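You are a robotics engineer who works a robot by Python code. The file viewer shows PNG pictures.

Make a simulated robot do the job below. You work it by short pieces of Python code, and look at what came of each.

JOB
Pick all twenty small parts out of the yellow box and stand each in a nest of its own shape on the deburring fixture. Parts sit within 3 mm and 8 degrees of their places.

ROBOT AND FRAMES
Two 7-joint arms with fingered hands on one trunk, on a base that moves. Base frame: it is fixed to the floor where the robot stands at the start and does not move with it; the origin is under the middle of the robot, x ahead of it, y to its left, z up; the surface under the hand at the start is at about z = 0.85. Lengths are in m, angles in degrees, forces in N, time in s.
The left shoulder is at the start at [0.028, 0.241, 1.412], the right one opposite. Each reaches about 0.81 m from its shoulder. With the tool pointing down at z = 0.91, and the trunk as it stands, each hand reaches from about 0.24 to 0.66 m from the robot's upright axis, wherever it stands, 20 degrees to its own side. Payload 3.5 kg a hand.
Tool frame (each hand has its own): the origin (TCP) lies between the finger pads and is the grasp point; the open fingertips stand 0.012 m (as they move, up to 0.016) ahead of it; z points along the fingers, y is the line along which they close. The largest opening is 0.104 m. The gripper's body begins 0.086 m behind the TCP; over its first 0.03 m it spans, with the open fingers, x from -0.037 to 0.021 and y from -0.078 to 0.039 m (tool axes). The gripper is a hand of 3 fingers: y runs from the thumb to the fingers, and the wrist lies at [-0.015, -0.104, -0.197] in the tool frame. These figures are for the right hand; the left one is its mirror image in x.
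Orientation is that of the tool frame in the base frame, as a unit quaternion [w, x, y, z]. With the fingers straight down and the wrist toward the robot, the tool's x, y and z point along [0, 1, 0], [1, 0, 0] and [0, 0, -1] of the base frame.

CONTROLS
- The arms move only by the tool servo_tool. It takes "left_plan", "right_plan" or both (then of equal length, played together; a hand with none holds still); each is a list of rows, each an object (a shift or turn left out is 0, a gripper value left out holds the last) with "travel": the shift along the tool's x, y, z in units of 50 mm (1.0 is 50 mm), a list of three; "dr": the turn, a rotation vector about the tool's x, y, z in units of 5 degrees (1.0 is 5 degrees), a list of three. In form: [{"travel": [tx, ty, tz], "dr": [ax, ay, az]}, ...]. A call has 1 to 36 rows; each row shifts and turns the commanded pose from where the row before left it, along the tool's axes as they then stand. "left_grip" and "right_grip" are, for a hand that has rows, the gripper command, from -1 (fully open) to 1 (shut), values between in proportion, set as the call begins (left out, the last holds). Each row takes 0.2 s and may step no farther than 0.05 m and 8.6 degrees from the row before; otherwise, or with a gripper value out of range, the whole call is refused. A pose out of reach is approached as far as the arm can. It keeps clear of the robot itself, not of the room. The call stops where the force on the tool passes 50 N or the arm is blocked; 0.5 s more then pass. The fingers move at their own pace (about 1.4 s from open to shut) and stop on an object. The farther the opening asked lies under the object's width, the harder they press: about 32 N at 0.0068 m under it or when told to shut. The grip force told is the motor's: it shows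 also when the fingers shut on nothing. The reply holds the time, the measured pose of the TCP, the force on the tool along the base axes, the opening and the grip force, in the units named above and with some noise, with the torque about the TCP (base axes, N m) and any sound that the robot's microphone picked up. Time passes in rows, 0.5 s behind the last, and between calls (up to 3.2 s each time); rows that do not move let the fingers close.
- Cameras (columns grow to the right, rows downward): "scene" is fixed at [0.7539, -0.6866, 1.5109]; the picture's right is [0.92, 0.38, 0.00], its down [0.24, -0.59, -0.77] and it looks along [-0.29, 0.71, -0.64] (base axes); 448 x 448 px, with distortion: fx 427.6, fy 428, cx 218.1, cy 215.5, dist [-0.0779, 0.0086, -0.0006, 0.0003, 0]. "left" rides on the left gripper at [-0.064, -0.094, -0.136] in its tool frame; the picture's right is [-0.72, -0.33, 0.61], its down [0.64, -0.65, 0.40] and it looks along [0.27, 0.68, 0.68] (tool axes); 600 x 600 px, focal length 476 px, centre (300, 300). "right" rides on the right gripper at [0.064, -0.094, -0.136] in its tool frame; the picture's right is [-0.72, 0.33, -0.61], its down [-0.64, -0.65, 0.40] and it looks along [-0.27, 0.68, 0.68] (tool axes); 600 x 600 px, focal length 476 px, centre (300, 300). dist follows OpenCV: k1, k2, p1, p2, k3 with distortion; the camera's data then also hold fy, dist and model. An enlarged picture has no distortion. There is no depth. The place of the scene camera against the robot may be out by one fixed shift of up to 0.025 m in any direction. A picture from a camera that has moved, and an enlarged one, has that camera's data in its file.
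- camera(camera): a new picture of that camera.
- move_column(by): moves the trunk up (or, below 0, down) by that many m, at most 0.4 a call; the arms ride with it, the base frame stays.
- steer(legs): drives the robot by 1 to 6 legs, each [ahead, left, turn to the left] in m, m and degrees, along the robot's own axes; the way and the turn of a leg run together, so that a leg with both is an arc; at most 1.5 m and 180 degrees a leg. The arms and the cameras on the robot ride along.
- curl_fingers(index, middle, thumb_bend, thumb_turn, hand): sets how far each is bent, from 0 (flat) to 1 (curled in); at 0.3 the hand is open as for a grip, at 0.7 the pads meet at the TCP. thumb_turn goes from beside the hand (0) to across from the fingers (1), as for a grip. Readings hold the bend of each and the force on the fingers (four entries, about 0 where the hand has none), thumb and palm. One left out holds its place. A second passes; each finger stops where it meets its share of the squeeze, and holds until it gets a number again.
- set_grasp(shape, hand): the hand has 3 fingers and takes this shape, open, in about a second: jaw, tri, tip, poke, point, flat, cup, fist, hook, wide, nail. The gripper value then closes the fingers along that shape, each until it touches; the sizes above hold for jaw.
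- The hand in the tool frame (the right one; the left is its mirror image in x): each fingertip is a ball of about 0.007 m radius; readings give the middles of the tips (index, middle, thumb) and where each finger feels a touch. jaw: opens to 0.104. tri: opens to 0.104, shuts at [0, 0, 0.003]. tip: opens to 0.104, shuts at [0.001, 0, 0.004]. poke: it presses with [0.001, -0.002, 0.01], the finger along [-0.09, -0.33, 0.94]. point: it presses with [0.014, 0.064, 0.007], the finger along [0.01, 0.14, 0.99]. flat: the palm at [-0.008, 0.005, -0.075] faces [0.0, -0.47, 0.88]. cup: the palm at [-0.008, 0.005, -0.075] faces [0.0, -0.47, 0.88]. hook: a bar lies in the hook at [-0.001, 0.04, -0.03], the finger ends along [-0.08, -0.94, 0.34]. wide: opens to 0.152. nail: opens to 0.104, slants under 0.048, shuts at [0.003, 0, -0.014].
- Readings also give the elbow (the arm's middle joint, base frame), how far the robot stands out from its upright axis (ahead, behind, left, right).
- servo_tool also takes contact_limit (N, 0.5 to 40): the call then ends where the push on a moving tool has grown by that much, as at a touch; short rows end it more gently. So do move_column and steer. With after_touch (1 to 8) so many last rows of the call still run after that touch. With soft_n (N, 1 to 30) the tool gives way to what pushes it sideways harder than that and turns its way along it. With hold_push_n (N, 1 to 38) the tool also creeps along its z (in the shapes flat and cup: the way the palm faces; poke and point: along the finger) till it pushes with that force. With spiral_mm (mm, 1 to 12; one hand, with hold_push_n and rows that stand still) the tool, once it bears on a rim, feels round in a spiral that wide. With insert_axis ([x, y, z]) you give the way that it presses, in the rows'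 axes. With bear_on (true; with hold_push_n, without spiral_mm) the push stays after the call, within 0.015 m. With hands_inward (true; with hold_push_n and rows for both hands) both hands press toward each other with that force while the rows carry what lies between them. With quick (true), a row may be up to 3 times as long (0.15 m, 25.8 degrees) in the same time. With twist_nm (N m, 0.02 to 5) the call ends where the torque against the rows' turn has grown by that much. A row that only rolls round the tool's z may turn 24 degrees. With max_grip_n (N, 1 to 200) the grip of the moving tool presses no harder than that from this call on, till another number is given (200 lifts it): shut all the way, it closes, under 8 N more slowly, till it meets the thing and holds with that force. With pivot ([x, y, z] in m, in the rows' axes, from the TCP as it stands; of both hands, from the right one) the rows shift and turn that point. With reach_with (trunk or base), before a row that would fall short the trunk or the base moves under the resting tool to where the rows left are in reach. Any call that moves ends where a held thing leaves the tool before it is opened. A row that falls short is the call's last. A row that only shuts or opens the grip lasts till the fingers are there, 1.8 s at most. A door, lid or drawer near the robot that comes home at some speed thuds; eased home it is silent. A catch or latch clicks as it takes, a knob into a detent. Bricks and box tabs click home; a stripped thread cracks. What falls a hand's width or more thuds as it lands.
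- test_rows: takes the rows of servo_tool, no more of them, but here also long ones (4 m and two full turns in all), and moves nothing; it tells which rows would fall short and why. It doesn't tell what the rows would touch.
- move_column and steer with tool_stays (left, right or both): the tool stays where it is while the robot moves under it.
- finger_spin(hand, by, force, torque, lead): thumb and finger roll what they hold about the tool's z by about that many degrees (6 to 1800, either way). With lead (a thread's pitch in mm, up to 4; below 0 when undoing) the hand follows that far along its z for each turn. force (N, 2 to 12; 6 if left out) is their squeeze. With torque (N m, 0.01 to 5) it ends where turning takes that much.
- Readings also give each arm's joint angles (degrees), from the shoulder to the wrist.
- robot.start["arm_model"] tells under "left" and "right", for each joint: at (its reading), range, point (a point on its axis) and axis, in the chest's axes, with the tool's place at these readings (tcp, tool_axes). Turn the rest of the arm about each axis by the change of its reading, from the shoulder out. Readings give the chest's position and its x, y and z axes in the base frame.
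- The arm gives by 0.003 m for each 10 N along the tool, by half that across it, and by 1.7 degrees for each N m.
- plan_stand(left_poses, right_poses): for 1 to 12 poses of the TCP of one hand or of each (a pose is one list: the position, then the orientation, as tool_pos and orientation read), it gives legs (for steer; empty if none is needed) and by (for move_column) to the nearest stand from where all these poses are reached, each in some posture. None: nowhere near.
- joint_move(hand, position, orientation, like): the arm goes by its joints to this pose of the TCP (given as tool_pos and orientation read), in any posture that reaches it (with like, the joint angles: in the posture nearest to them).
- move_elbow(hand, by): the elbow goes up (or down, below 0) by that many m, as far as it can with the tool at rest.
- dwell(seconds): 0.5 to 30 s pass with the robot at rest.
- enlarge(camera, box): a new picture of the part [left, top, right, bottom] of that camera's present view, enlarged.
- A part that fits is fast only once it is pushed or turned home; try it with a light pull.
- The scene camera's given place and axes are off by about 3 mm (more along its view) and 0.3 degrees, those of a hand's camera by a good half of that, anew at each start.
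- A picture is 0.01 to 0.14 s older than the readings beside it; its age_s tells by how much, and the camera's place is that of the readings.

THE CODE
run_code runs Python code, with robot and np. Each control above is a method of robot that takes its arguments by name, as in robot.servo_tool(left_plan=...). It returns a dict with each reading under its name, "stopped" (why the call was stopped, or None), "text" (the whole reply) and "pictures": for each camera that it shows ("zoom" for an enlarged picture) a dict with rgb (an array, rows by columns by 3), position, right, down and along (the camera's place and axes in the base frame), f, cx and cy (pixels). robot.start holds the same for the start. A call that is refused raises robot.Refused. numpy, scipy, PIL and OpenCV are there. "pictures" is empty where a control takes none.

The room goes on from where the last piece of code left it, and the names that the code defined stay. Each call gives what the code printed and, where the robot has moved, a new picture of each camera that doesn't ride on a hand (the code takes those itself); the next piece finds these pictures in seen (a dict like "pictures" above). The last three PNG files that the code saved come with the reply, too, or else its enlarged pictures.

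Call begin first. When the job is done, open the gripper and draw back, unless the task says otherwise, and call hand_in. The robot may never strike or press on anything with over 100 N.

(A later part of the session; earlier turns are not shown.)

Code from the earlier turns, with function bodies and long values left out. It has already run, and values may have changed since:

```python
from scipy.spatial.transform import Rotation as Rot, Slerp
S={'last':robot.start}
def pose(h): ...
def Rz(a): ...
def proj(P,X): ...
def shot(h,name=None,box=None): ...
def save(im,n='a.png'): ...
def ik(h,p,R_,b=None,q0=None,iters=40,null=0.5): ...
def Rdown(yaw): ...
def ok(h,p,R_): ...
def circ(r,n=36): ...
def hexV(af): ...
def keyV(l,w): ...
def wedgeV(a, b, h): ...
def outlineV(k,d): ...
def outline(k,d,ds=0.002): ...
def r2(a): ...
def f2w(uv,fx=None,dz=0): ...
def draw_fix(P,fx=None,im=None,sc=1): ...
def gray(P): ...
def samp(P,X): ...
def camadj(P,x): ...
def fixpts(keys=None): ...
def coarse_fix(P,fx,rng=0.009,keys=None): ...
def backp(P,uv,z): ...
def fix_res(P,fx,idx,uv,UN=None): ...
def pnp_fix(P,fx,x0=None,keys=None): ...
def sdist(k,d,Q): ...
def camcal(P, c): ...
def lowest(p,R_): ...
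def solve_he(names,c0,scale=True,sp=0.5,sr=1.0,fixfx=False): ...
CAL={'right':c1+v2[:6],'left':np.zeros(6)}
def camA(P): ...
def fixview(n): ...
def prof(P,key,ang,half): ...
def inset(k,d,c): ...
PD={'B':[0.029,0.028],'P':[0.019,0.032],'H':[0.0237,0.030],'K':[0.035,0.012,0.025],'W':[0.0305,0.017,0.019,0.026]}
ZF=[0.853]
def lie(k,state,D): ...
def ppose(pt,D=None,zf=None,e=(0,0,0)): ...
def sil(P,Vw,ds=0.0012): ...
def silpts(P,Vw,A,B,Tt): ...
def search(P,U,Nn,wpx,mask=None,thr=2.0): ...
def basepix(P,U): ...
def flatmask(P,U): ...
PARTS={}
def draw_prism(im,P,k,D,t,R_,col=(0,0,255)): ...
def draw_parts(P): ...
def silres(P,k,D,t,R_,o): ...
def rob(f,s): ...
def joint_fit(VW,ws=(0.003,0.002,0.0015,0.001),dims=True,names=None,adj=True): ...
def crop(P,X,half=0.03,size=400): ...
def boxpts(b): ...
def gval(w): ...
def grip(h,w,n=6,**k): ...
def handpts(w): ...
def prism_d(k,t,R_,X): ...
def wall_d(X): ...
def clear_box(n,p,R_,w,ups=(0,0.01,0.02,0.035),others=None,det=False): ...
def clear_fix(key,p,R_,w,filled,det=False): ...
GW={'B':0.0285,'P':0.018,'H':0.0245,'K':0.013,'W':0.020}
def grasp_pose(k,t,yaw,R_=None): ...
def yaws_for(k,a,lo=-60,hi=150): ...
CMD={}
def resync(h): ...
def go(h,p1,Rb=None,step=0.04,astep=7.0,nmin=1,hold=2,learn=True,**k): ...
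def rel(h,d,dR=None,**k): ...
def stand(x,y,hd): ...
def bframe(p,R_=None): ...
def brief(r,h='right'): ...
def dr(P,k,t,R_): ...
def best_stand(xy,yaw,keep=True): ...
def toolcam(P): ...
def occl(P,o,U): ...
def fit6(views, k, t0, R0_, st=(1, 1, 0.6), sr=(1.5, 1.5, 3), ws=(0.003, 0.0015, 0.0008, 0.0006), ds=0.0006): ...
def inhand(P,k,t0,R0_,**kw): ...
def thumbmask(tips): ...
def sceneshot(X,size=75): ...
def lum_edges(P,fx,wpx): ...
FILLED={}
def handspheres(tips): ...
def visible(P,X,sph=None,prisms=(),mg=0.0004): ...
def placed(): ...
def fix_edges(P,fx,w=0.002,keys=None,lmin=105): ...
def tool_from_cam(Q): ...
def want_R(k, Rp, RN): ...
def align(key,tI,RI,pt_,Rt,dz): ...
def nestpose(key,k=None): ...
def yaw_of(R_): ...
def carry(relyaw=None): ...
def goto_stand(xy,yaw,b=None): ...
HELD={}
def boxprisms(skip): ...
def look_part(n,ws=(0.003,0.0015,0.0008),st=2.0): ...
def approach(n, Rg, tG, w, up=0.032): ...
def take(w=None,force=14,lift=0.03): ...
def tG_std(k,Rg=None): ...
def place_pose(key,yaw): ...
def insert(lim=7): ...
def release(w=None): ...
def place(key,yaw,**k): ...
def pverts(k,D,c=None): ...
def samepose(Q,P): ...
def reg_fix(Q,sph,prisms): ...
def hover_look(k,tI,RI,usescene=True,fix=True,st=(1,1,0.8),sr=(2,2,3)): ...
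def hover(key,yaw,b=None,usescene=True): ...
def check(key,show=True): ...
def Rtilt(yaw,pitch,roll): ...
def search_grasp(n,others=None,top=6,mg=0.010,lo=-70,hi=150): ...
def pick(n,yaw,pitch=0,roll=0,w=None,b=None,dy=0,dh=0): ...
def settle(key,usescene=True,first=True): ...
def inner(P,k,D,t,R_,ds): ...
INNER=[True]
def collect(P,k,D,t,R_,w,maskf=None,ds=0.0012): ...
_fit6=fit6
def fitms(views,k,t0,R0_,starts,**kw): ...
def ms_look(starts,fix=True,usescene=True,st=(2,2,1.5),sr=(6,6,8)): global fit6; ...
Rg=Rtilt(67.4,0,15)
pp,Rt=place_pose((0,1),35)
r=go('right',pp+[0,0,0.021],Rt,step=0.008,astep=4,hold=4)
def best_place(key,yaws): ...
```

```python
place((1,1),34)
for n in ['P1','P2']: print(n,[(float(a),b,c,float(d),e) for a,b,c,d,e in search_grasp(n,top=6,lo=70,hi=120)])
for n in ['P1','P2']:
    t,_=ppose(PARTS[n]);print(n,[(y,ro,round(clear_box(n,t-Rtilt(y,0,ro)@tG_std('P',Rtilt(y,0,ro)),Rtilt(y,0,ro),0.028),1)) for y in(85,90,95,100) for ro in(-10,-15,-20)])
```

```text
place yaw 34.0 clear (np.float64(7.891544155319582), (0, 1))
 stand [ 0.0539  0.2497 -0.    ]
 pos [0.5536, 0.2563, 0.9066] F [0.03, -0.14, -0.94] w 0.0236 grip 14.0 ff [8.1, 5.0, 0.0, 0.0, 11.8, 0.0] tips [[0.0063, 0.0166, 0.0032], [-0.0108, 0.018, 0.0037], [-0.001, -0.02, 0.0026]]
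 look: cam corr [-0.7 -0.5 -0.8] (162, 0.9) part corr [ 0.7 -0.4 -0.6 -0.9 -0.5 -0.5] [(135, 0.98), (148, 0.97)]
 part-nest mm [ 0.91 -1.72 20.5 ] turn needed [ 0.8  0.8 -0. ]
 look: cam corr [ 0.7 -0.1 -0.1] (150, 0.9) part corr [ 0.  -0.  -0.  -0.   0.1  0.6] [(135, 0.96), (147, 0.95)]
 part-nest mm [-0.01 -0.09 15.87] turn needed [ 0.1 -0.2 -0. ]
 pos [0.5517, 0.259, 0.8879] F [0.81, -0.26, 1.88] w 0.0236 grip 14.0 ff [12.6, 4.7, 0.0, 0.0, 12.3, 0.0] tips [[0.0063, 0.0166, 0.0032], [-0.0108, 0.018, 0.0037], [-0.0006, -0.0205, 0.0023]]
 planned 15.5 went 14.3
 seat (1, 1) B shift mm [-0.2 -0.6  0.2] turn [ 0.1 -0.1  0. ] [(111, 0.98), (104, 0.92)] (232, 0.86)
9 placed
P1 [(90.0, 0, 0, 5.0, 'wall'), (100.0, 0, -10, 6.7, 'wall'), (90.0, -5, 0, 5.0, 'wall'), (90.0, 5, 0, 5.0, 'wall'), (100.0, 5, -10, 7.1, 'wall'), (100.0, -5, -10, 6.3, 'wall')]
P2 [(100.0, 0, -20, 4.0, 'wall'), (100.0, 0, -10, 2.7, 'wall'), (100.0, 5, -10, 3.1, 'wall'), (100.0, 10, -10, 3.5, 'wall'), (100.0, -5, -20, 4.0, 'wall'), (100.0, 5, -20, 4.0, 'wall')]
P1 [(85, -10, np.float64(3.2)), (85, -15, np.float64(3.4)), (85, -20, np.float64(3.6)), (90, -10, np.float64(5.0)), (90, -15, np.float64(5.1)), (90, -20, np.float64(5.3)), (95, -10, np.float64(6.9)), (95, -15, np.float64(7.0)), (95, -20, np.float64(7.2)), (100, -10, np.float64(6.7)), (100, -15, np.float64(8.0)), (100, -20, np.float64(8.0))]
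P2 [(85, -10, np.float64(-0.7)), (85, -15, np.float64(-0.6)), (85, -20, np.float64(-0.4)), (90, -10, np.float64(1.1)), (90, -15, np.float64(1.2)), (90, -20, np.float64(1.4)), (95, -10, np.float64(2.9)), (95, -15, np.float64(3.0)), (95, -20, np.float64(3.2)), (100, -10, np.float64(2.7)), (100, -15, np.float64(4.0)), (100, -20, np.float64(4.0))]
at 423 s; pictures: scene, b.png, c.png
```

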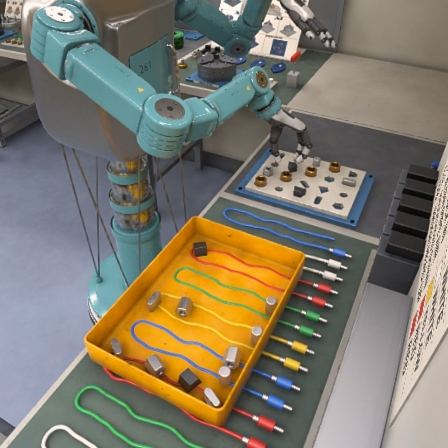

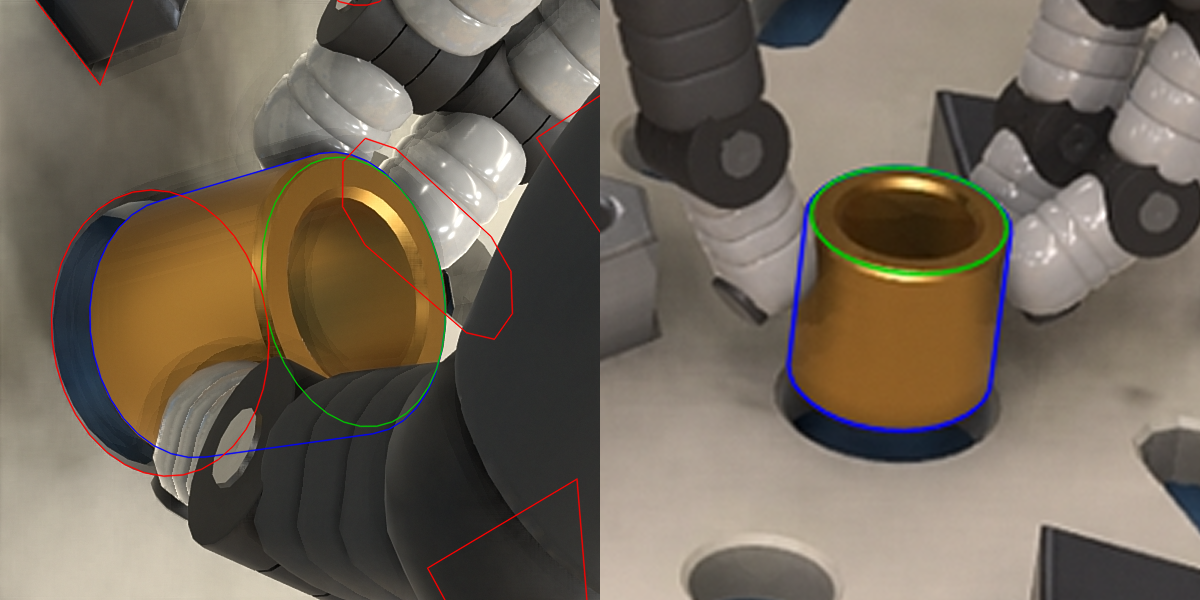

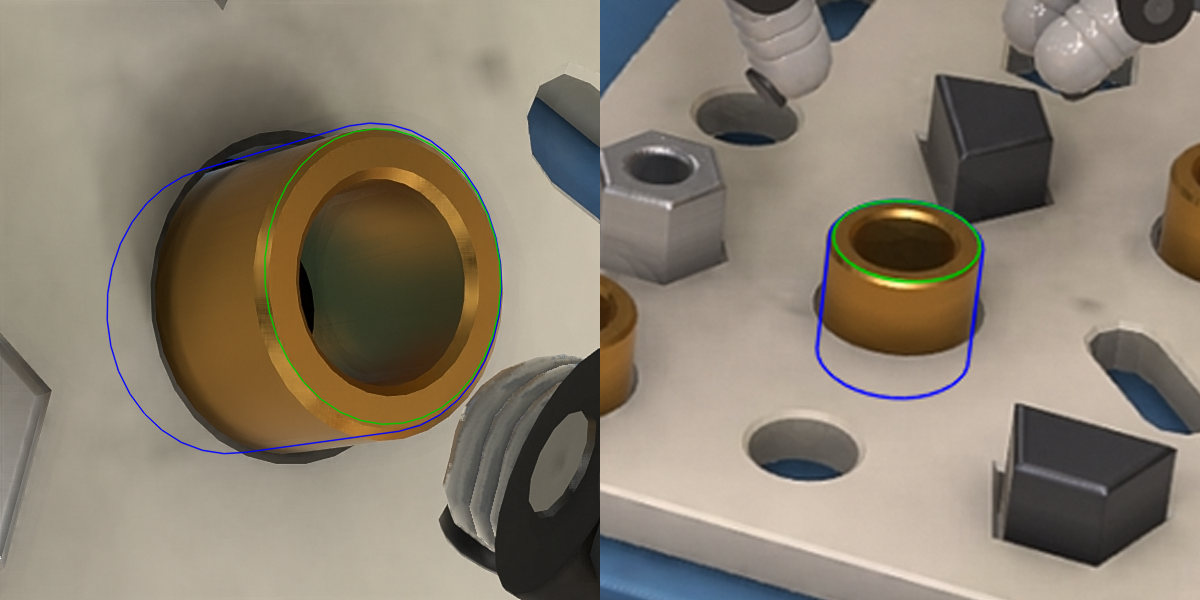

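```python
def auto_place(key,yaws,pref=45):
    o=best_place(key,yaws);y=max(o,key=lambda a:min(a[1],7)-0.02*abs(a[0]-pref));assert y[1]>1.5
    return place(key,y[0])
if pick('P1',95,0,-10,w=0.029): auto_place((0,2),range(20,140,10))
```

```text
stand [ 0.1057  0.1243 25.2   ]
 clearance (np.float64(6.948119361966649), 'wall')
 part P1 corr [ 0.7 -1.1  0.5  0. ] [(145, 0.84)] tool-cmd [ 1.  -1.4 -0.5]
 pos [0.6361, -0.166, 0.881] F [-0.1, 0.09, -0.1] w 0.0112 grip 13.5 ff [8.1, 5.5, 0.1, 0.1, 12.4, 0.1] tips [[0.0061, 0.0113, 0.0044], [-0.0111, 0.0131, 0.0046], [-0.0001, -0.0154, 0.0029]]
 pos [0.6374, -0.1653, 0.9119] F [0.19, 0.09, -0.88] w 0.011 grip 13.9 ff [7.5, 5.6, 0.1, 0.0, 12.7, 0.1] tips [[0.0061, 0.0113, 0.0044], [-0.0109, 0.0122, 0.0042], [0.0, -0.0155, 0.0031]]
 in hand corr [-0.9 -0.9  0.1  1.9  0.3 -1.5] [(105, 0.92)]
 options [(20, np.float64(3.5), (1, 2)), (30, np.float64(2.7), (1, 2)), (40, np.float64(2.4), (1, 2)), (50, np.float64(3.5), (1, 2)), (60, np.float64(5.7), (1, 2)), (70, np.float64(5.8), (0, 1)), (80, np.float64(4.3), (0, 1)), (90, np.float64(3.6), (0, 1)), (100, np.float64(3.5), (0, 1)), (110, np.float64(4.2), (0, 1)), (120, np.float64(5.5), (0, 1)), (130, np.float64(8.4), (0, 1))]
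 place yaw 60.2 clear (np.float64(5.707985855462357), (1, 2))
 stand [ 0.0528  0.1292 20.1   ]
 pos [0.5046, 0.3121, 0.9088] F [0.29, -0.12, -0.81] w 0.0109 grip 14.0 ff [7.7, 7.6, 0.0, 0.0, 13.3, 0.0] tips [[0.0063, 0.01, 0.0041], [-0.0109, 0.0122, 0.0042], [0.0, -0.0151, 0.0029]]
 look: cam corr [ 0.2 -0.3  0.7] (88, 0.84) part corr [ 1.  -0.1 -0.9  0.1 -1.9  0.3] [(103, 0.81), (129, 0.74)]
 part-nest mm [ 0.36 -1.57 20.14] turn needed [-0.1  2.  -0. ]
 look: cam corr [ 0.6 -1.   0.4] (61, 0.85) part corr [-0.1 -0.   0.1 -0.   0.   1.1] [(102, 0.77), (124, 0.75)]
 part-nest mm [ 0.22  0.3  15.91] turn needed [ 0.1  0.3 -0. ]
 pos [0.5033, 0.3133, 0.8889] F [0.0, -0.21, -0.5] w 0.0116 grip 14.1 ff [8.7, 9.1, 0.0, 0.0, 13.7, 0.0] tips [[0.0058, 0.0106, 0.0041], [-0.0109, 0.0122, 0.0042], [0.0012, -0.0145, 0.0022]]
 planned 15.5 went 16.0
 seat (0, 2) P shift mm [ 0.7 -0.1  0.2] turn [ 0.1 -0.5  1.9] [(94, 0.96), (93, 0.94)] (123, 0.81)
10 placed
at 459 s; pictures: scene, a.png, b.png, c.png
```

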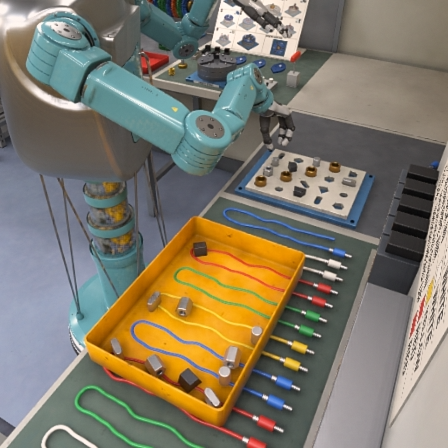

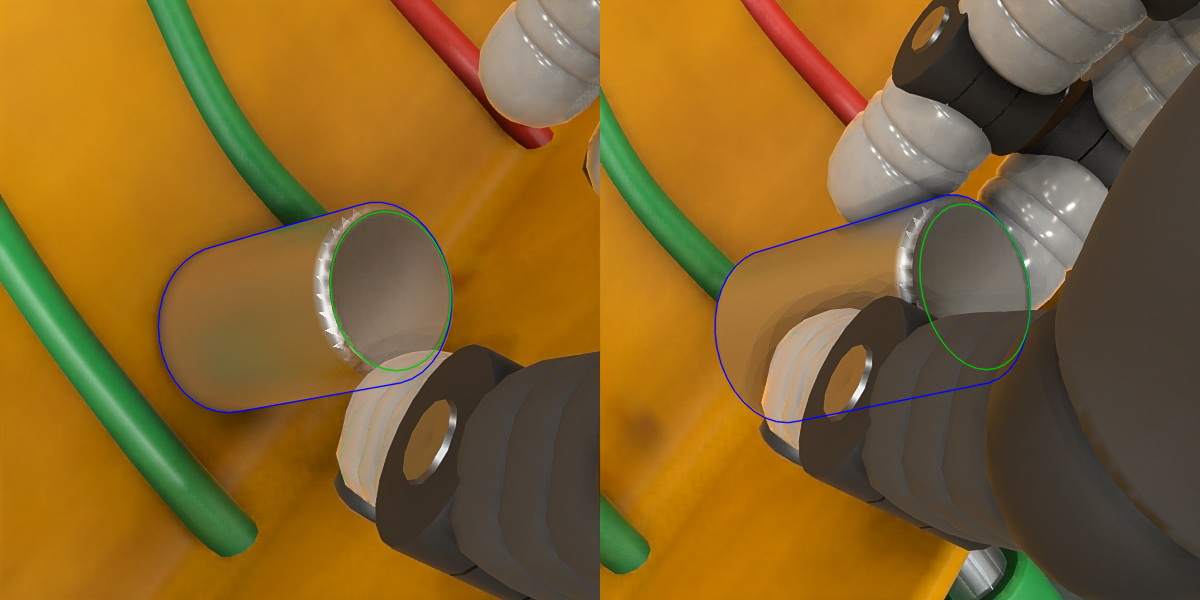

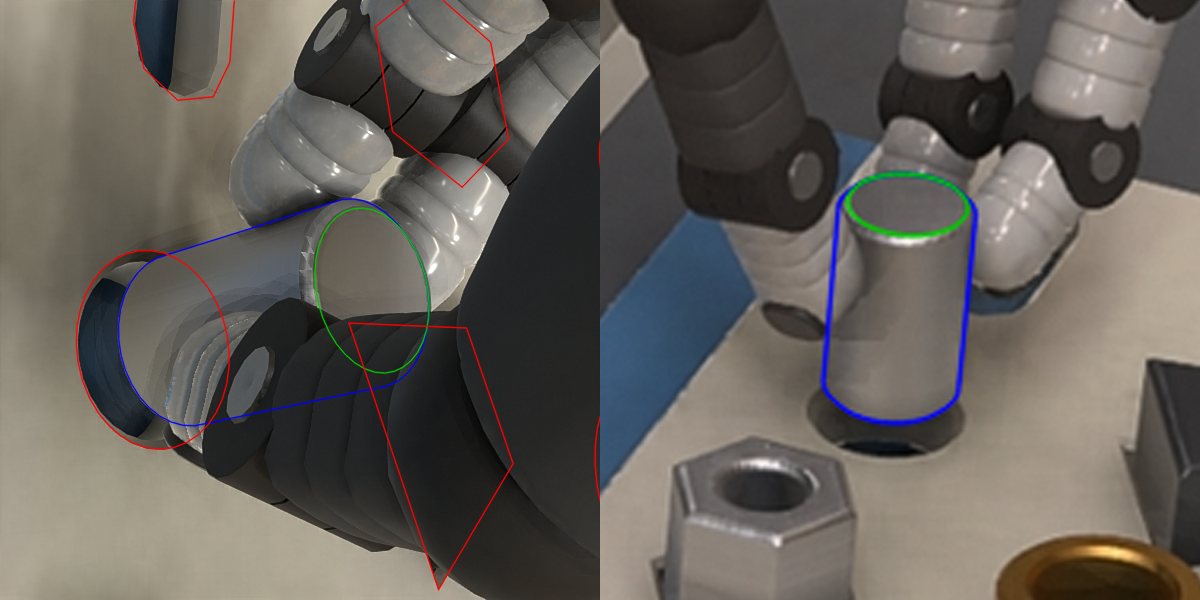

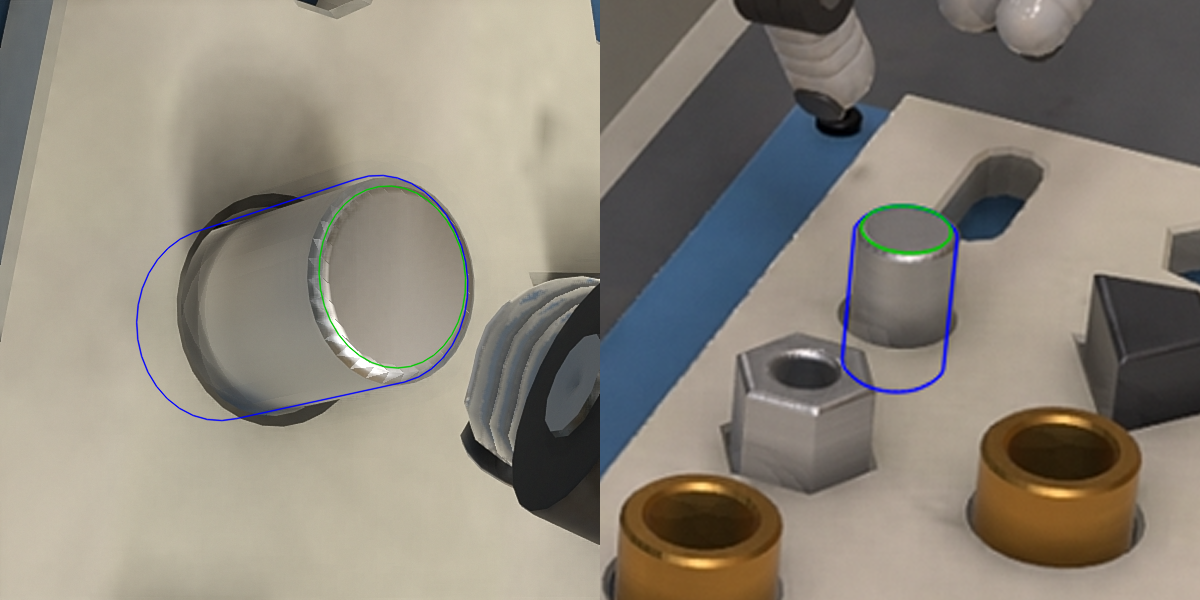

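```python
if pick('P2',101,0,-16,w=0.028): auto_place((1,0),range(20,140,10))
```

```text
stand [ 0.1097  0.0205 24.9   ]
 clearance (np.float64(3.667216920385444), 'wall')
 part P2 corr [-0.8  0.5  0.6  0. ] [(158, 0.86)] tool-cmd [-0.1  0.9 -0.4]
 pos [0.6339, -0.2426, 0.8802] F [-0.16, 0.18, -0.02] w 0.0112 grip 13.9 ff [7.6, 4.9, 0.0, 0.1, 12.9, 0.0] tips [[0.0066, 0.0103, 0.0035], [-0.0123, 0.0121, 0.0036], [-0.0002, -0.0156, 0.0032]]
 pos [0.6334, -0.2396, 0.9105] F [0.22, 0.13, -0.63] w 0.0111 grip 13.9 ff [8.2, 5.4, 0.0, 0.1, 12.8, 0.0] tips [[0.0066, 0.0103, 0.0035], [-0.0106, 0.0112, 0.0041], [-0.0002, -0.0156, 0.0032]]
 in hand corr [-0.4 -1.1 -0.2  2.  -0.7 -1.3] [(107, 0.91)]
 options [(20, np.float64(4.0), (0, 0)), (30, np.float64(4.5), (2, 0)), (40, np.float64(4.3), (1, 1)), (50, np.float64(1.3), (1, 1)), (60, np.float64(-0.1), (1, 1)), (70, np.float64(0.3), (1, 1)), (80, np.float64(2.6), (1, 1)), (90, np.float64(4.5), (1, 1)), (100, np.float64(4.3), (1, 1)), (110, np.float64(5.1), (1, 1)), (120, np.float64(7.3), (1, 1)), (130, np.float64(4.3), (0, 0))]
 place yaw 120.3 clear (np.float64(7.314703904046588), (1, 1))
 pos [0.548, 0.2027, 0.9088] F [0.36, 0.04, -0.72] w 0.0098 grip 14.4 ff [8.8, 7.9, 0.0, 0.0, 13.9, 0.0] tips [[0.0057, 0.0107, 0.0041], [-0.011, 0.0124, 0.0044], [-0.0001, -0.0156, 0.0026]]
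 look: cam corr [ 0.5 -0.8 -0.4] (113, 0.92) part corr [ 0.7  1.1 -1.3  1.8 -2.   1.3] [(105, 0.84), (68, 0.96)]
 part-nest mm [ 1.37  1.39 19.52] turn needed [-2.   2.2  0. ]
 look: cam corr [-0.1 -0.5 -0. ] (97, 0.67) part corr [-0.   0.1 -0.1 -0.4 -0.1  0.8] [(106, 0.83), (73, 0.78)]
 part-nest mm [-0.75  0.85 15.45] turn needed [ 0.4 -0.1  0. ]
 look: cam corr [ 0.8 -0.3  0.4] (99, 0.93) part corr [ 0.1  0.1 -0.  -0.   0.   0. ] [(105, 0.82), (73, 0.96)]
 part-nest mm [-0.05 -0.67 15.93] turn needed [ 0.3 -0.1  0. ]
 pos [0.547, 0.2016, 0.8895] F [0.12, 0.07, -0.34] w 0.0103 grip 14.5 ff [9.1, 7.3, 0.0, 0.0, 13.4, 0.0] tips [[0.0064, 0.0109, 0.0042], [-0.011, 0.0124, 0.0044], [0.0012, -0.0154, 0.0029]]
 planned 15.5 went 15.6
 seat (1, 0) P shift mm [0.7 0.2 0.1] turn [ 0.3 -0.1 -0.2] [(95, 0.89), (93, 0.74)] (153, 0.96)
11 placed
at 492 s; pictures: scene, a.png, b.png, c.png
```

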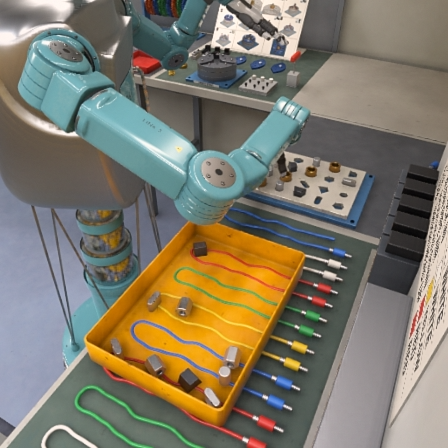

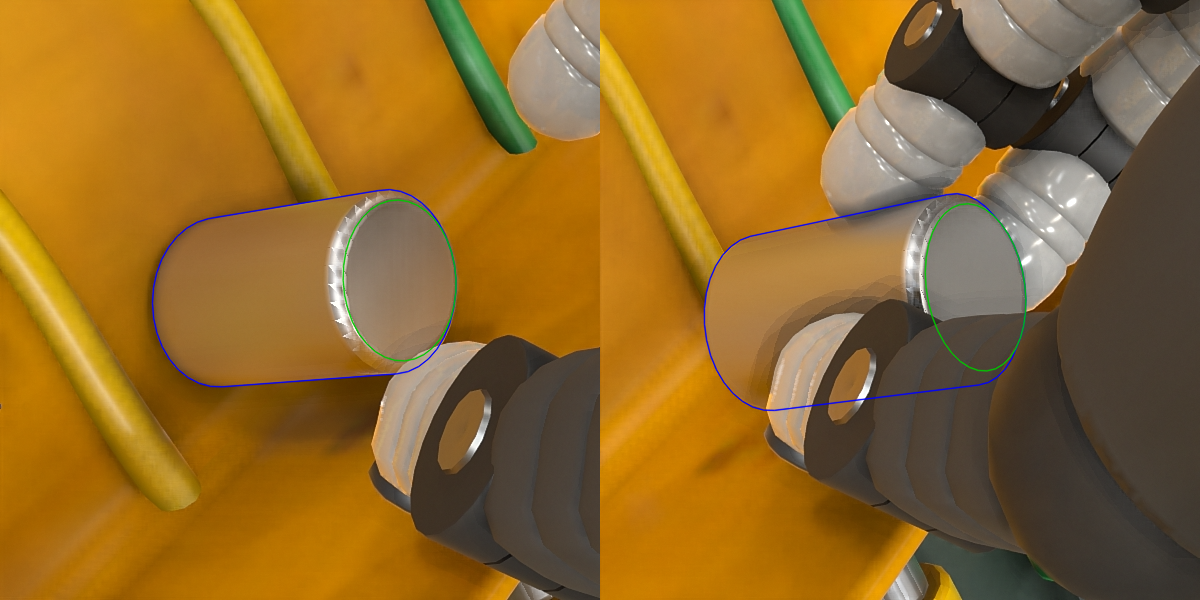

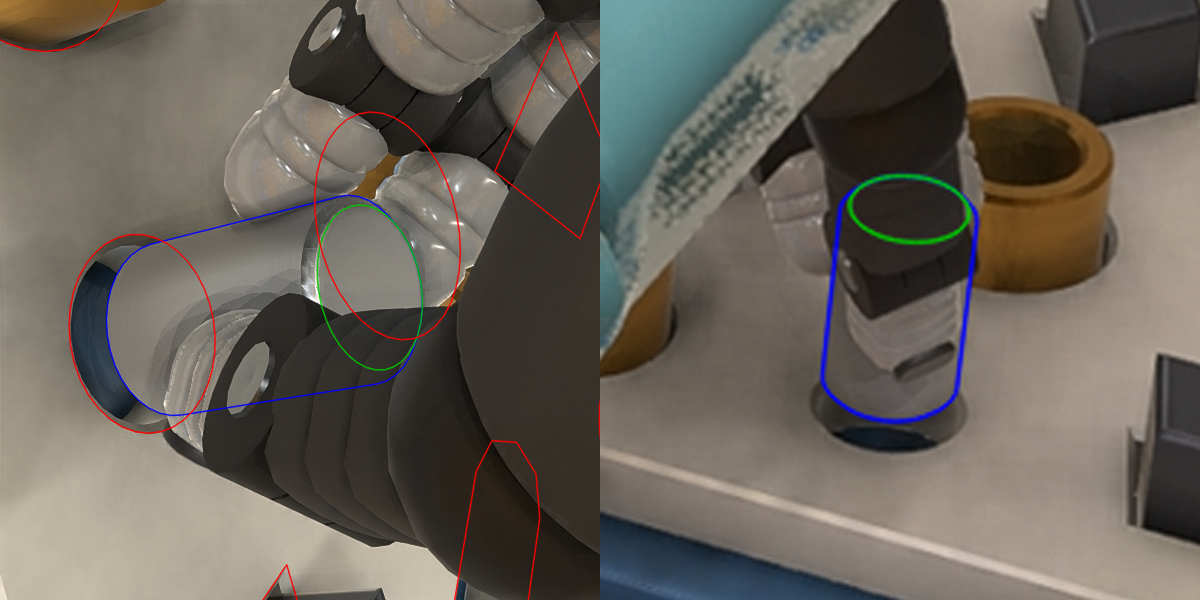

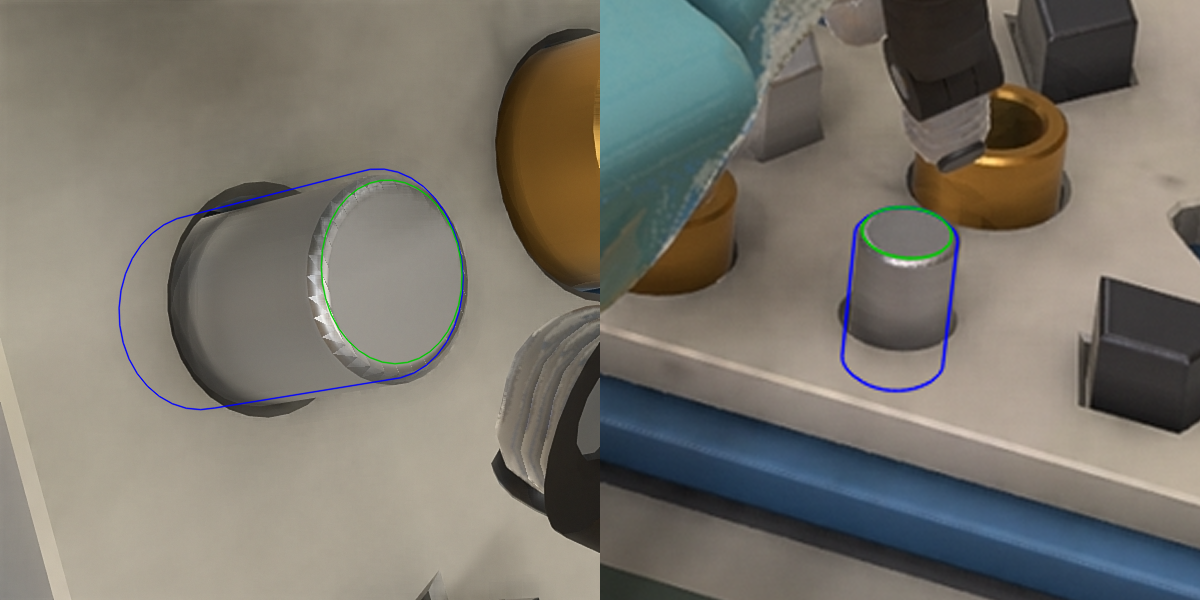

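```python
def lying_tG(n,Rg,yaw,h,along=0.003):
    t,Rp=ppose(PARTS[n]);c=np.r_[t[:2],ZF[0]+h]+Rdown(yaw)[:,0]*along
    return Rg.T@(t-c)+[-0.002,0,0.0035]
def lying_opts(n):
    pt=PARTS[n];k=pt['k'];t,Rp=ppose(pt);a0=pt['a']+90 if k=='H' else pt['a'];o=[]
    for y in a0%180+np.array([-180,0]):
        for pi in(-15,0,15):
            Rg=Rtilt(y,pi,-35);tG=lying_tG(n,Rg,y,0.0135);c=clear_box(n,t-Rg@tG,Rg,0.040,det=True);o.append(('roll',round(y),pi,round(float(c[0]),1),c[1]))
    for y in (a0+90)%180+np.array([-180,0]):
        for pi,ro in[(0,0),(15,0),(-15,0),(0,15),(0,-15)]:
            Rg=Rtilt(y,pi,ro);tG=lying_tG(n,Rg,y,0.013,0);c=clear_box(n,t-Rg@tG,Rg,0.039,det=True);o.append(('ends',round(y),pi,ro,round(float(c[0]),1),c[1]))
    return o
for n in['H2','H3','H4','W1','W4']: print(n,[o for o in lying_opts(n) if o[-2]>-1])
for b in[(0.05,-0.05,0),(0.05,0.05,0),(0.0,0.1,0),(0.05,0.1,-20),(0.05,-0.1,20)]:
    print(b,'pick',[int(ik('right',[0.487,-0.228,z],Rtilt(10,0,-35),b)[2]) for z in(0.868,0.96)],'down',[(y,[int(ik('right',[0.56,-0.15,z],Rtilt(y,0,55),b)[2]) for z in(0.872,0.96)]) for y in(-40,-20,0,20,40)])
print([(y,clear_box('H2',np.array([0.56,-0.15,0.872]),Rtilt(y,0,55),0.04,det=True)) for y in(-40,-20,0,20,40)])
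```

```text
H2 [('roll', -170, -15, 3.6, 'wall'), ('roll', -170, 0, 6.5, 'K1'), ('roll', 10, -15, 1.0, 'K1'), ('roll', 10, 0, 5.3, 'K1'), ('roll', 10, 15, 12.2, 'K1'), ('ends', -80, 0, 0, 41.9, 'K1'), ('ends', -80, 15, 0, 41.6, 'K1'), ('ends', -80, -15, 0, 41.7, 'K1'), ('ends', -80, 0, 15, 41.3, 'K1'), ('ends', -80, 0, -15, 42.1, 'K1'), ('ends', 100, 0, 0, 36.0, 'K1'), ('ends', 100, 15, 0, 36.5, 'K1'), ('ends', 100, -15, 0, 36.2, 'K1'), ('ends', 100, 0, 15, 37.0, 'K1'), ('ends', 100, 0, -15, 33.5, 'K1')]
H3 []
H4 [('roll', 57, 0, 0.8, 'wall'), ('roll', 57, 15, 4.8, 'wall'), ('ends', -33, -15, 0, 2.6, 'wall'), ('ends', -33, 0, -15, 4.3, 'W4'), ('ends', 147, 0, 0, 5.0, 'wall'), ('ends', 147, 15, 0, 10.7, 'wall'), ('ends', 147, 0, 15, 12.1, 'wall')]
W1 [('ends', 33, 0, 15, 0.7, 'wall')]
W4 [('roll', 65, 0, 4.1, 'wall'), ('roll', 65, 15, 8.3, 'wall'), ('ends', -25, -15, 0, -0.2, 'K4')]
(0.05, -0.05, 0) pick [23, 8] down [(-40, [32, 25]), (-20, [41, 30]), (0, [45, 42]), (20, [43, 48]), (40, [11, 37])]
(0.05, 0.05, 0) pick [27, 13] down [(-40, [38, 24]), (-20, [47, 33]), (0, [50, 48]), (20, [37, 44]), (40, [-11, 26])]
(0.0, 0.1, 0) pick [36, 25] down [(-40, [42, 36]), (-20, [50, 48]), (0, [39, 54]), (20, [-13, 27]), (40, [-69, -35])]
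(0.05, 0.1, -20) pick [41, 27] down [(-40, [36, 39]), (-20, [39, 42]), (0, [24, 40]), (20, [-39, -6]), (40, [-92, -61])]
(0.05, -0.1, 20) pick [21, 10] down [(-40, [29, 13]), (-20, [31, 15]), (0, [40, 25]), (20, [54, 39]), (40, [46, 45])]
[(-40, (np.float64(5.147195489473934), 'wall')), (-20, (np.float64(11.176693617166409), 'wall')), (0, (np.float64(37.126881858908405), 'wall')), (20, (np.float64(27.774105974178884), 'wall')), (40, (np.float64(14.224765434742478), 'wall'))]
at 492 s; pictures: none, as the robot has not moved
```

```python
goto_stand(None,20,b=(0.0,0.07,0))
Rg=Rtilt(10.3,0,-35);tG=lying_tG('H2',Rg,10.3,0.0138)
a=approach('H2',Rg,tG,0.039);save(a,'a.png');print(HELD['d'],S['last']['right_joint angles'])
assert np.abs(HELD['v'][:2]).max()<2.5
b=take(w=0.027)
if b is not None: save(np.hstack([a,b]),'a.png')
save(sceneshot(pose('right')[0])['rgb'],'b.png');print(S['last'].get('right_touch'))
```

```text
stand [-0.0071  0.0735 -0.4   ]
 clearance (np.float64(5.771687372752925), 'K1')
 part H2 corr [ 0.7 -1.5  0.3 -0.2] [(259, 0.85)] tool-cmd [ 0.3 -0.7  0.5]
[ 0.0004 -0.0007 -0.0318] [54.1, 47.8, -77.6, 111.1, 9.0, -84.4, 45.8]
 pos [0.4871, -0.2228, 0.8695] F [-0.19, 0.0, 1.26] w 0.0232 grip 10.0 ff [6.5, 1.9, 0.0, 0.0, 7.7, 0.1] tips [[0.0066, 0.0193, 0.004], [-0.0105, 0.0176, 0.0025], [0.001, -0.0185, 0.0026]]
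 pos [0.4866, -0.2228, 0.8981] F [-0.39, -0.02, -0.49] w 0.0205 grip 14.3 ff [9.0, 2.9, 0.1, 0.0, 11.6, 0.1] tips [[0.0069, 0.0166, 0.004], [-0.0108, 0.016, 0.0026], [0.0008, -0.0173, 0.0032]]
 in hand corr [ 1.   0.4 -0.2 -2.1 -1.5 -1.4] [(120, 0.53)]
[[0.0053, 0.013, 0.0027], [-0.0076, 0.0137, 0.0106], [0.0024, -0.0125, 0.0038]]
at 509 s; pictures: scene, a.png, b.png
```

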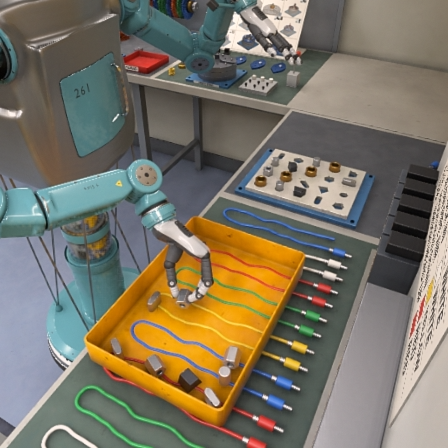

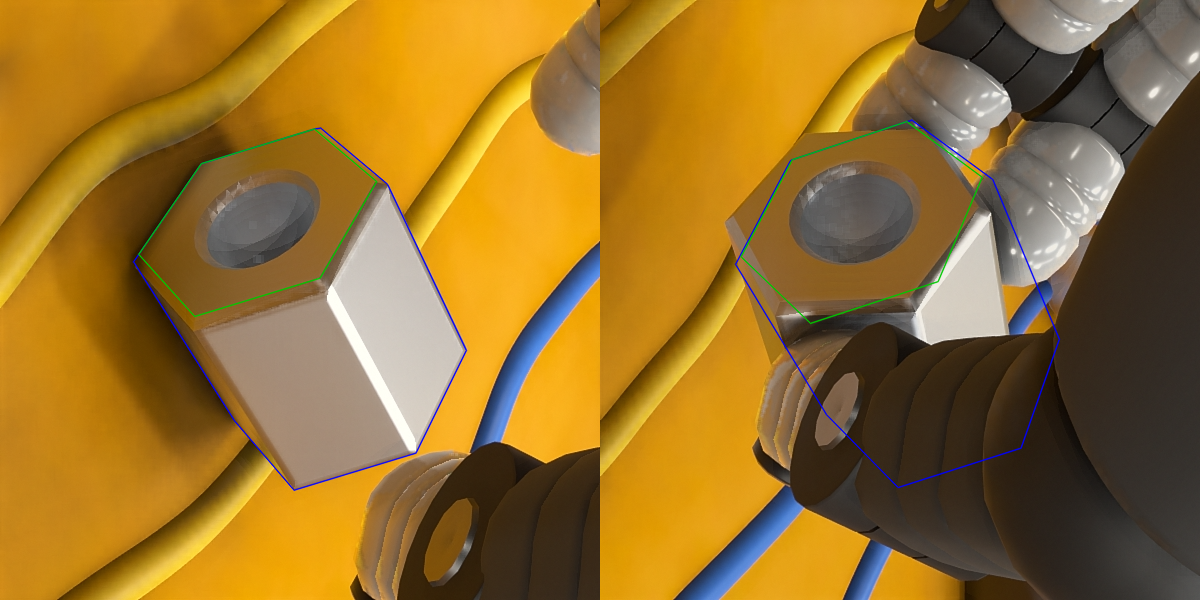

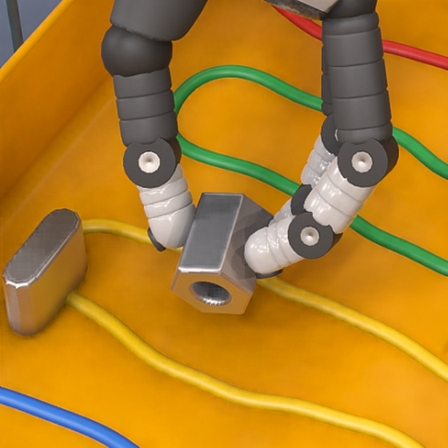

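```python
HELD['tI']=tG.copy();HELD['RI']=Rg.T@ppose(PARTS['H2'])[1]
save(ms_look([(0,0,a) for a in range(-30,30,10)],fix=False,st=(2.5,2.5,2.5),sr=(8,8,8)))
print(HELD['tI'],HELD['RI'])
```

```text
cand 232 [-0.4  1.8 -2.7] [-0.4  3.5 13.9] [(146, 0.71), (184, 0.7)]
  cand 201 [ 0.2  1.1 -1.5] [-1.2  2.8 11.7] [(120, 0.57), (188, 0.71)]
  cand 173 [ 0.1  1.1 -1.6] [-1.9  2.6 11.4] [(127, 0.38), (184, 0.68)]
  cand 137 [-0.7  1.4 -1.7] [ -1.5   4.1 -34.9] [(124, 0.48), (156, 0.5)]
 look: cam corr [0. 0. 0.] None part corr [ -0.4   1.8  -2.7   5.9 -13.1   0.3] [(146, 0.71), (184, 0.7)]
[-0.0005 -0.0001  0.0076] [[ 0.6053 -0.1397 -0.7836]
 [ 0.2404  0.9706  0.0127]
 [ 0.7588 -0.1961  0.6211]]
at 509 s; pictures: a.png
```

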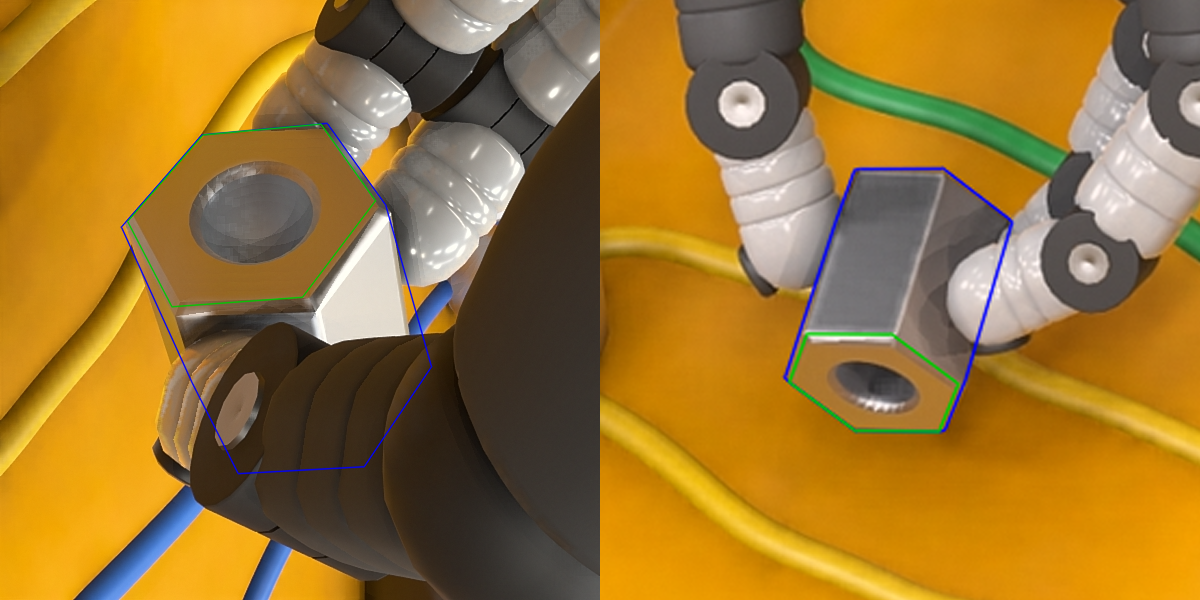

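```python
def upright_R(yaw,roll=55):
    Rt=Rtilt(yaw,0,roll);Rp=Rt@HELD['RI'];return want_R('B',Rp,None)@Rp.T@Rt
def pre_setdown(xy,yaw,roll=55,up=0.012):
    k=HELD['k'];Rt=upright_R(yaw,roll);pp=np.r_[xy,ZF[0]+PD[k][-1]/2]-Rt@HELD['tI']
    print(' tool z',Rt[:,2],'clear',clear_box(HELD['n'],pp,Rt,0.04,det=True),'tips over floor',((pp+np.array(S['last']['right_fingertips'])@Rt.T)[:,2]-ZF[0]-0.0075).round(4))
    if CMD['right'][0][2]<0.96: rel('right',[0,0,0.965-CMD['right'][0][2]],step=0.015,hold=0)
    top=np.r_[pp[:2],0.965];assert ok('right',top,Rt)
    r=go('right',top,Rt,step=0.02,astep=5,hold=1);assert not r['stopped'] and not r.get('off')
    assert ok('right',pp,Rt)
    r=go('right',pp+[0,0,up],Rt,step=0.012,hold=4);assert not r['stopped'] and not r.get('off');brief(r);print(r['right_joint angles'],r['right_elbow'])
pre_setdown((0.56,-0.15),0)
save(ms_look([(0,0,a) for a in(-8,0,8)],fix=False,st=(2.5,2.5,2.5),sr=(6,6,6)));print((CMD['right'][1]@HELD['RI'])[:,2])
```

```text
tool z [-0.0076  0.7837 -0.6211] clear (np.float64(36.32383338089988), 'wall') tips over floor [0.0153 0.0023 0.0115]
 pos [0.56, -0.1554, 0.884] F [0.18, -0.19, -1.0] w 0.0207 grip 13.4 ff [10.3, 3.1, 0.0, 0.0, 11.7, 0.1] tips [[0.0054, 0.0178, 0.004], [-0.0108, 0.0143, 0.0023], [0.0002, -0.016, 0.0026]]
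[37.6, 41.6, -42.0, 67.8, 107.2, -36.5, -2.5] [0.1947, -0.3523, 1.0732]
  cand 105 [ 1.3  0.7 -1.1] [ 0.8  2.6 -1.3] [(128, 0.55), (59, 0.59)]
  cand 105 [ 1.4  1.  -1.2] [ 1.4  3.7 -2.9] [(130, 0.51), (58, 0.67)]
  cand 89 [ 1.4  1.1 -1.3] [ 1.   2.9 -0.8] [(130, 0.51), (52, 0.44)]
 look: cam corr [0. 0. 0.] None part corr [ 1.3  0.7 -1.1  2.7  0.2  1.3] [(128, 0.55), (59, 0.59)]
[-0.0036  0.0458 -0.9989]
at 517 s; pictures: scene, a.png
```

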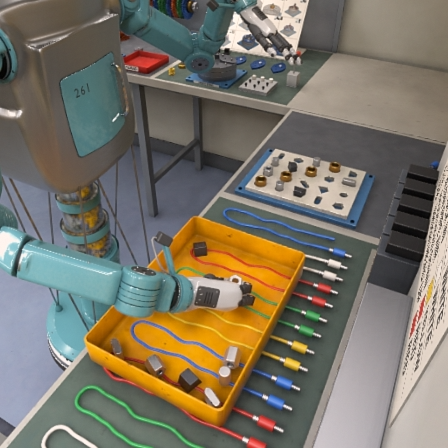

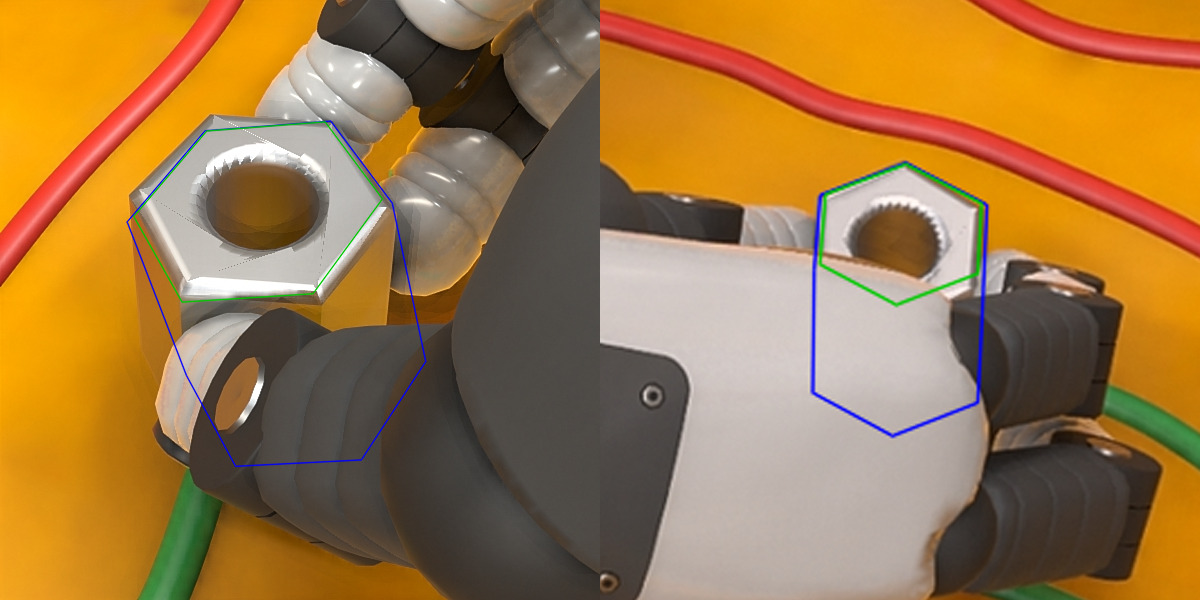

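```python
t0_,R0_=HELD['tI'].copy(),HELD['RI'].copy()
save(ms_look([(a,b,c) for a in(-12,0,12) for b in(-12,0,12) for c in(-6,6)],fix=False,usescene=False,st=(3,3,3),sr=(10,10,10)));print((CMD['right'][1]@HELD['RI'])[:,2],HELD['tI'],S['last'].get('right_touch'))
```

```text
cand 162 [0.5 2.7 0.1] [6.5 9.2 1. ] [(185, 0.88)]
  cand 145 [0.3 2.6 0.3] [7.7 7.9 0.8] [(187, 0.78)]
  cand 142 [0.2 2.5 0.6] [ 4.4 10.6  1.1] [(181, 0.79)]
  cand 139 [0.2 2.5 0.6] [ 4.4 10.7  1.1] [(181, 0.77)]
 look: cam corr [0. 0. 0.] None part corr [ 0.5  2.7  0.1 10.4  4.4 -0.9] [(185, 0.88)]
[-0.078   0.2254 -0.9711] [0.0009 0.0018 0.0109] [[0.0051, 0.0142, 0.0023], [-0.0076, 0.0122, 0.0101], [0.0021, -0.011, 0.0025]]
at 517 s; pictures: a.png
```

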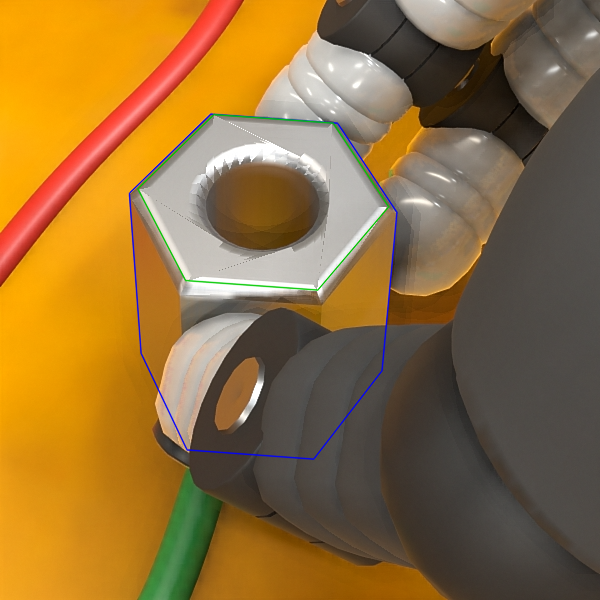

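```python
def fix_setdown(xy,yaw,up=0.008):
    k=HELD['k'];Rt=CMD['right'][1];Rp=Rt@HELD['RI'];Rt=want_R('B',Rp,None)@Rp.T@Rt;pp=np.r_[xy,ZF[0]+PD[k][-1]/2]-Rt@HELD['tI']
    print(' tool z',Rt[:,2],'clear',clear_box(HELD['n'],pp,Rt,0.04,det=True),'tips over floor',((pp+np.array(S['last']['right_fingertips'])@Rt.T)[:,2]-ZF[0]-0.0075).round(4))
    assert ok('right',pp,Rt);r=go('right',pp+[0,0,up],Rt,step=0.006,astep=3,hold=3,learn=False)
def setdown(w,up=0.008):
    n=HELD['n'];k=HELD['k'];z0=pose('right')[0][2]
    r=rel('right',[0,0,-up-0.004],step=0.002,contact_limit=3,hold=2);brief(r);print(' went',round((z0-pose('right')[0][2])*1e3,1))
    p,Rt=pose('right');t=p+Rt@HELD['tI'];Rp=Rt@HELD['RI']
    r=grip('right',w,n=7);r=rel('right',[0,0,0.004],step=0.004,hold=0);r=rel('right',[0,0,0.036],step=0.009,hold=3)
    c=1 if k=='W' else 0;a=np.degrees(np.arctan2(Rp[1,c],Rp[0,c]))-90*c
    PARTS[n].update(xy=t[:2].copy(),a=float(a),st='up');HELD.clear()
def refind(n,starts=(0,),st=3.0):
    pt=PARTS[n];a0=pt['a'];xy0=pt['xy'].copy();k=pt['k'];t,Rp=ppose(pt)
    C0=camcal(shot('right'),CAL['right']);uv=proj(C0,t)[0];b=np.clip(np.round(uv-85),0,430).astype(int)
    Q=camcal(shot('right',None,[b[0],b[1],b[0]+170,b[1]+170]),CAL['right']);gray(Q);pt_,Rt=tool_from_cam(Q)
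    sp=handspheres(S['last']['right_fingertips']);sw=np.c_[sp[:,:3]@Rt.T+pt_,sp[:,3]];pl=boxprisms(n);out=[]
    for da in starts:
        for dx,dy in[(0,0),(3,0),(-3,0),(0,3),(0,-3)]:
            try: t2,R2,v,fi=_fit6([(Q,lambda P,U,X:visible(P,X,sw,pl))],k,t+[dx*1e-3,dy*1e-3,0],Rz(da)@Rp,st=(st,st,0.3),sr=(0.05,0.05,8 if k not in'BP' else 0.01),ws=(0.004,0.002,0.001,0.0006),ds=0.001)
            except Exception: continue
            out.append((fi[0][0]*fi[0][1],t2,R2,da+v[5],fi))
    sc,t2,R2,da,fi=max(out,key=lambda o:o[0]);pt['xy']=t2[:2].copy();pt['a']=a0+da;print(' refind',n,((pt['xy']-xy0)*1e3).round(1),round(da,1),fi,pt['xy'],round(pt['a'],1))
    return dr(Q,k,t2,R2)
fix_setdown((0.56,-0.15),0);setdown(0.040)
save(refind('H2',(-10,0,10)))
```

```text
tool z [ 0.0477  0.6229 -0.7809] clear (np.float64(40.5015993085148), 'wall') tips over floor [0.0167 0.0077 0.0124]
STOPPED: stopped in row 7 (right hand): the force on the tool changed by as much as was asked; the commanded pose now lies on the row's line, as far along as the tool got
 pos [0.5585, -0.158, 0.8789] F [0.3, -0.5, -0.4] w 0.0198 grip 13.9 ff [9.9, 2.8, 0.0, 0.0, 10.9, 0.0] tips [[0.0054, 0.0178, 0.004], [-0.012, 0.014, 0.0027], [0.0, -0.0158, 0.002]]
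 went 5.2
 refind H2 [-0.6 -1.4] 1.0 [(38, 0.89)] [ 0.5601 -0.1519] 77.4
at 526 s; pictures: scene, a.png
```

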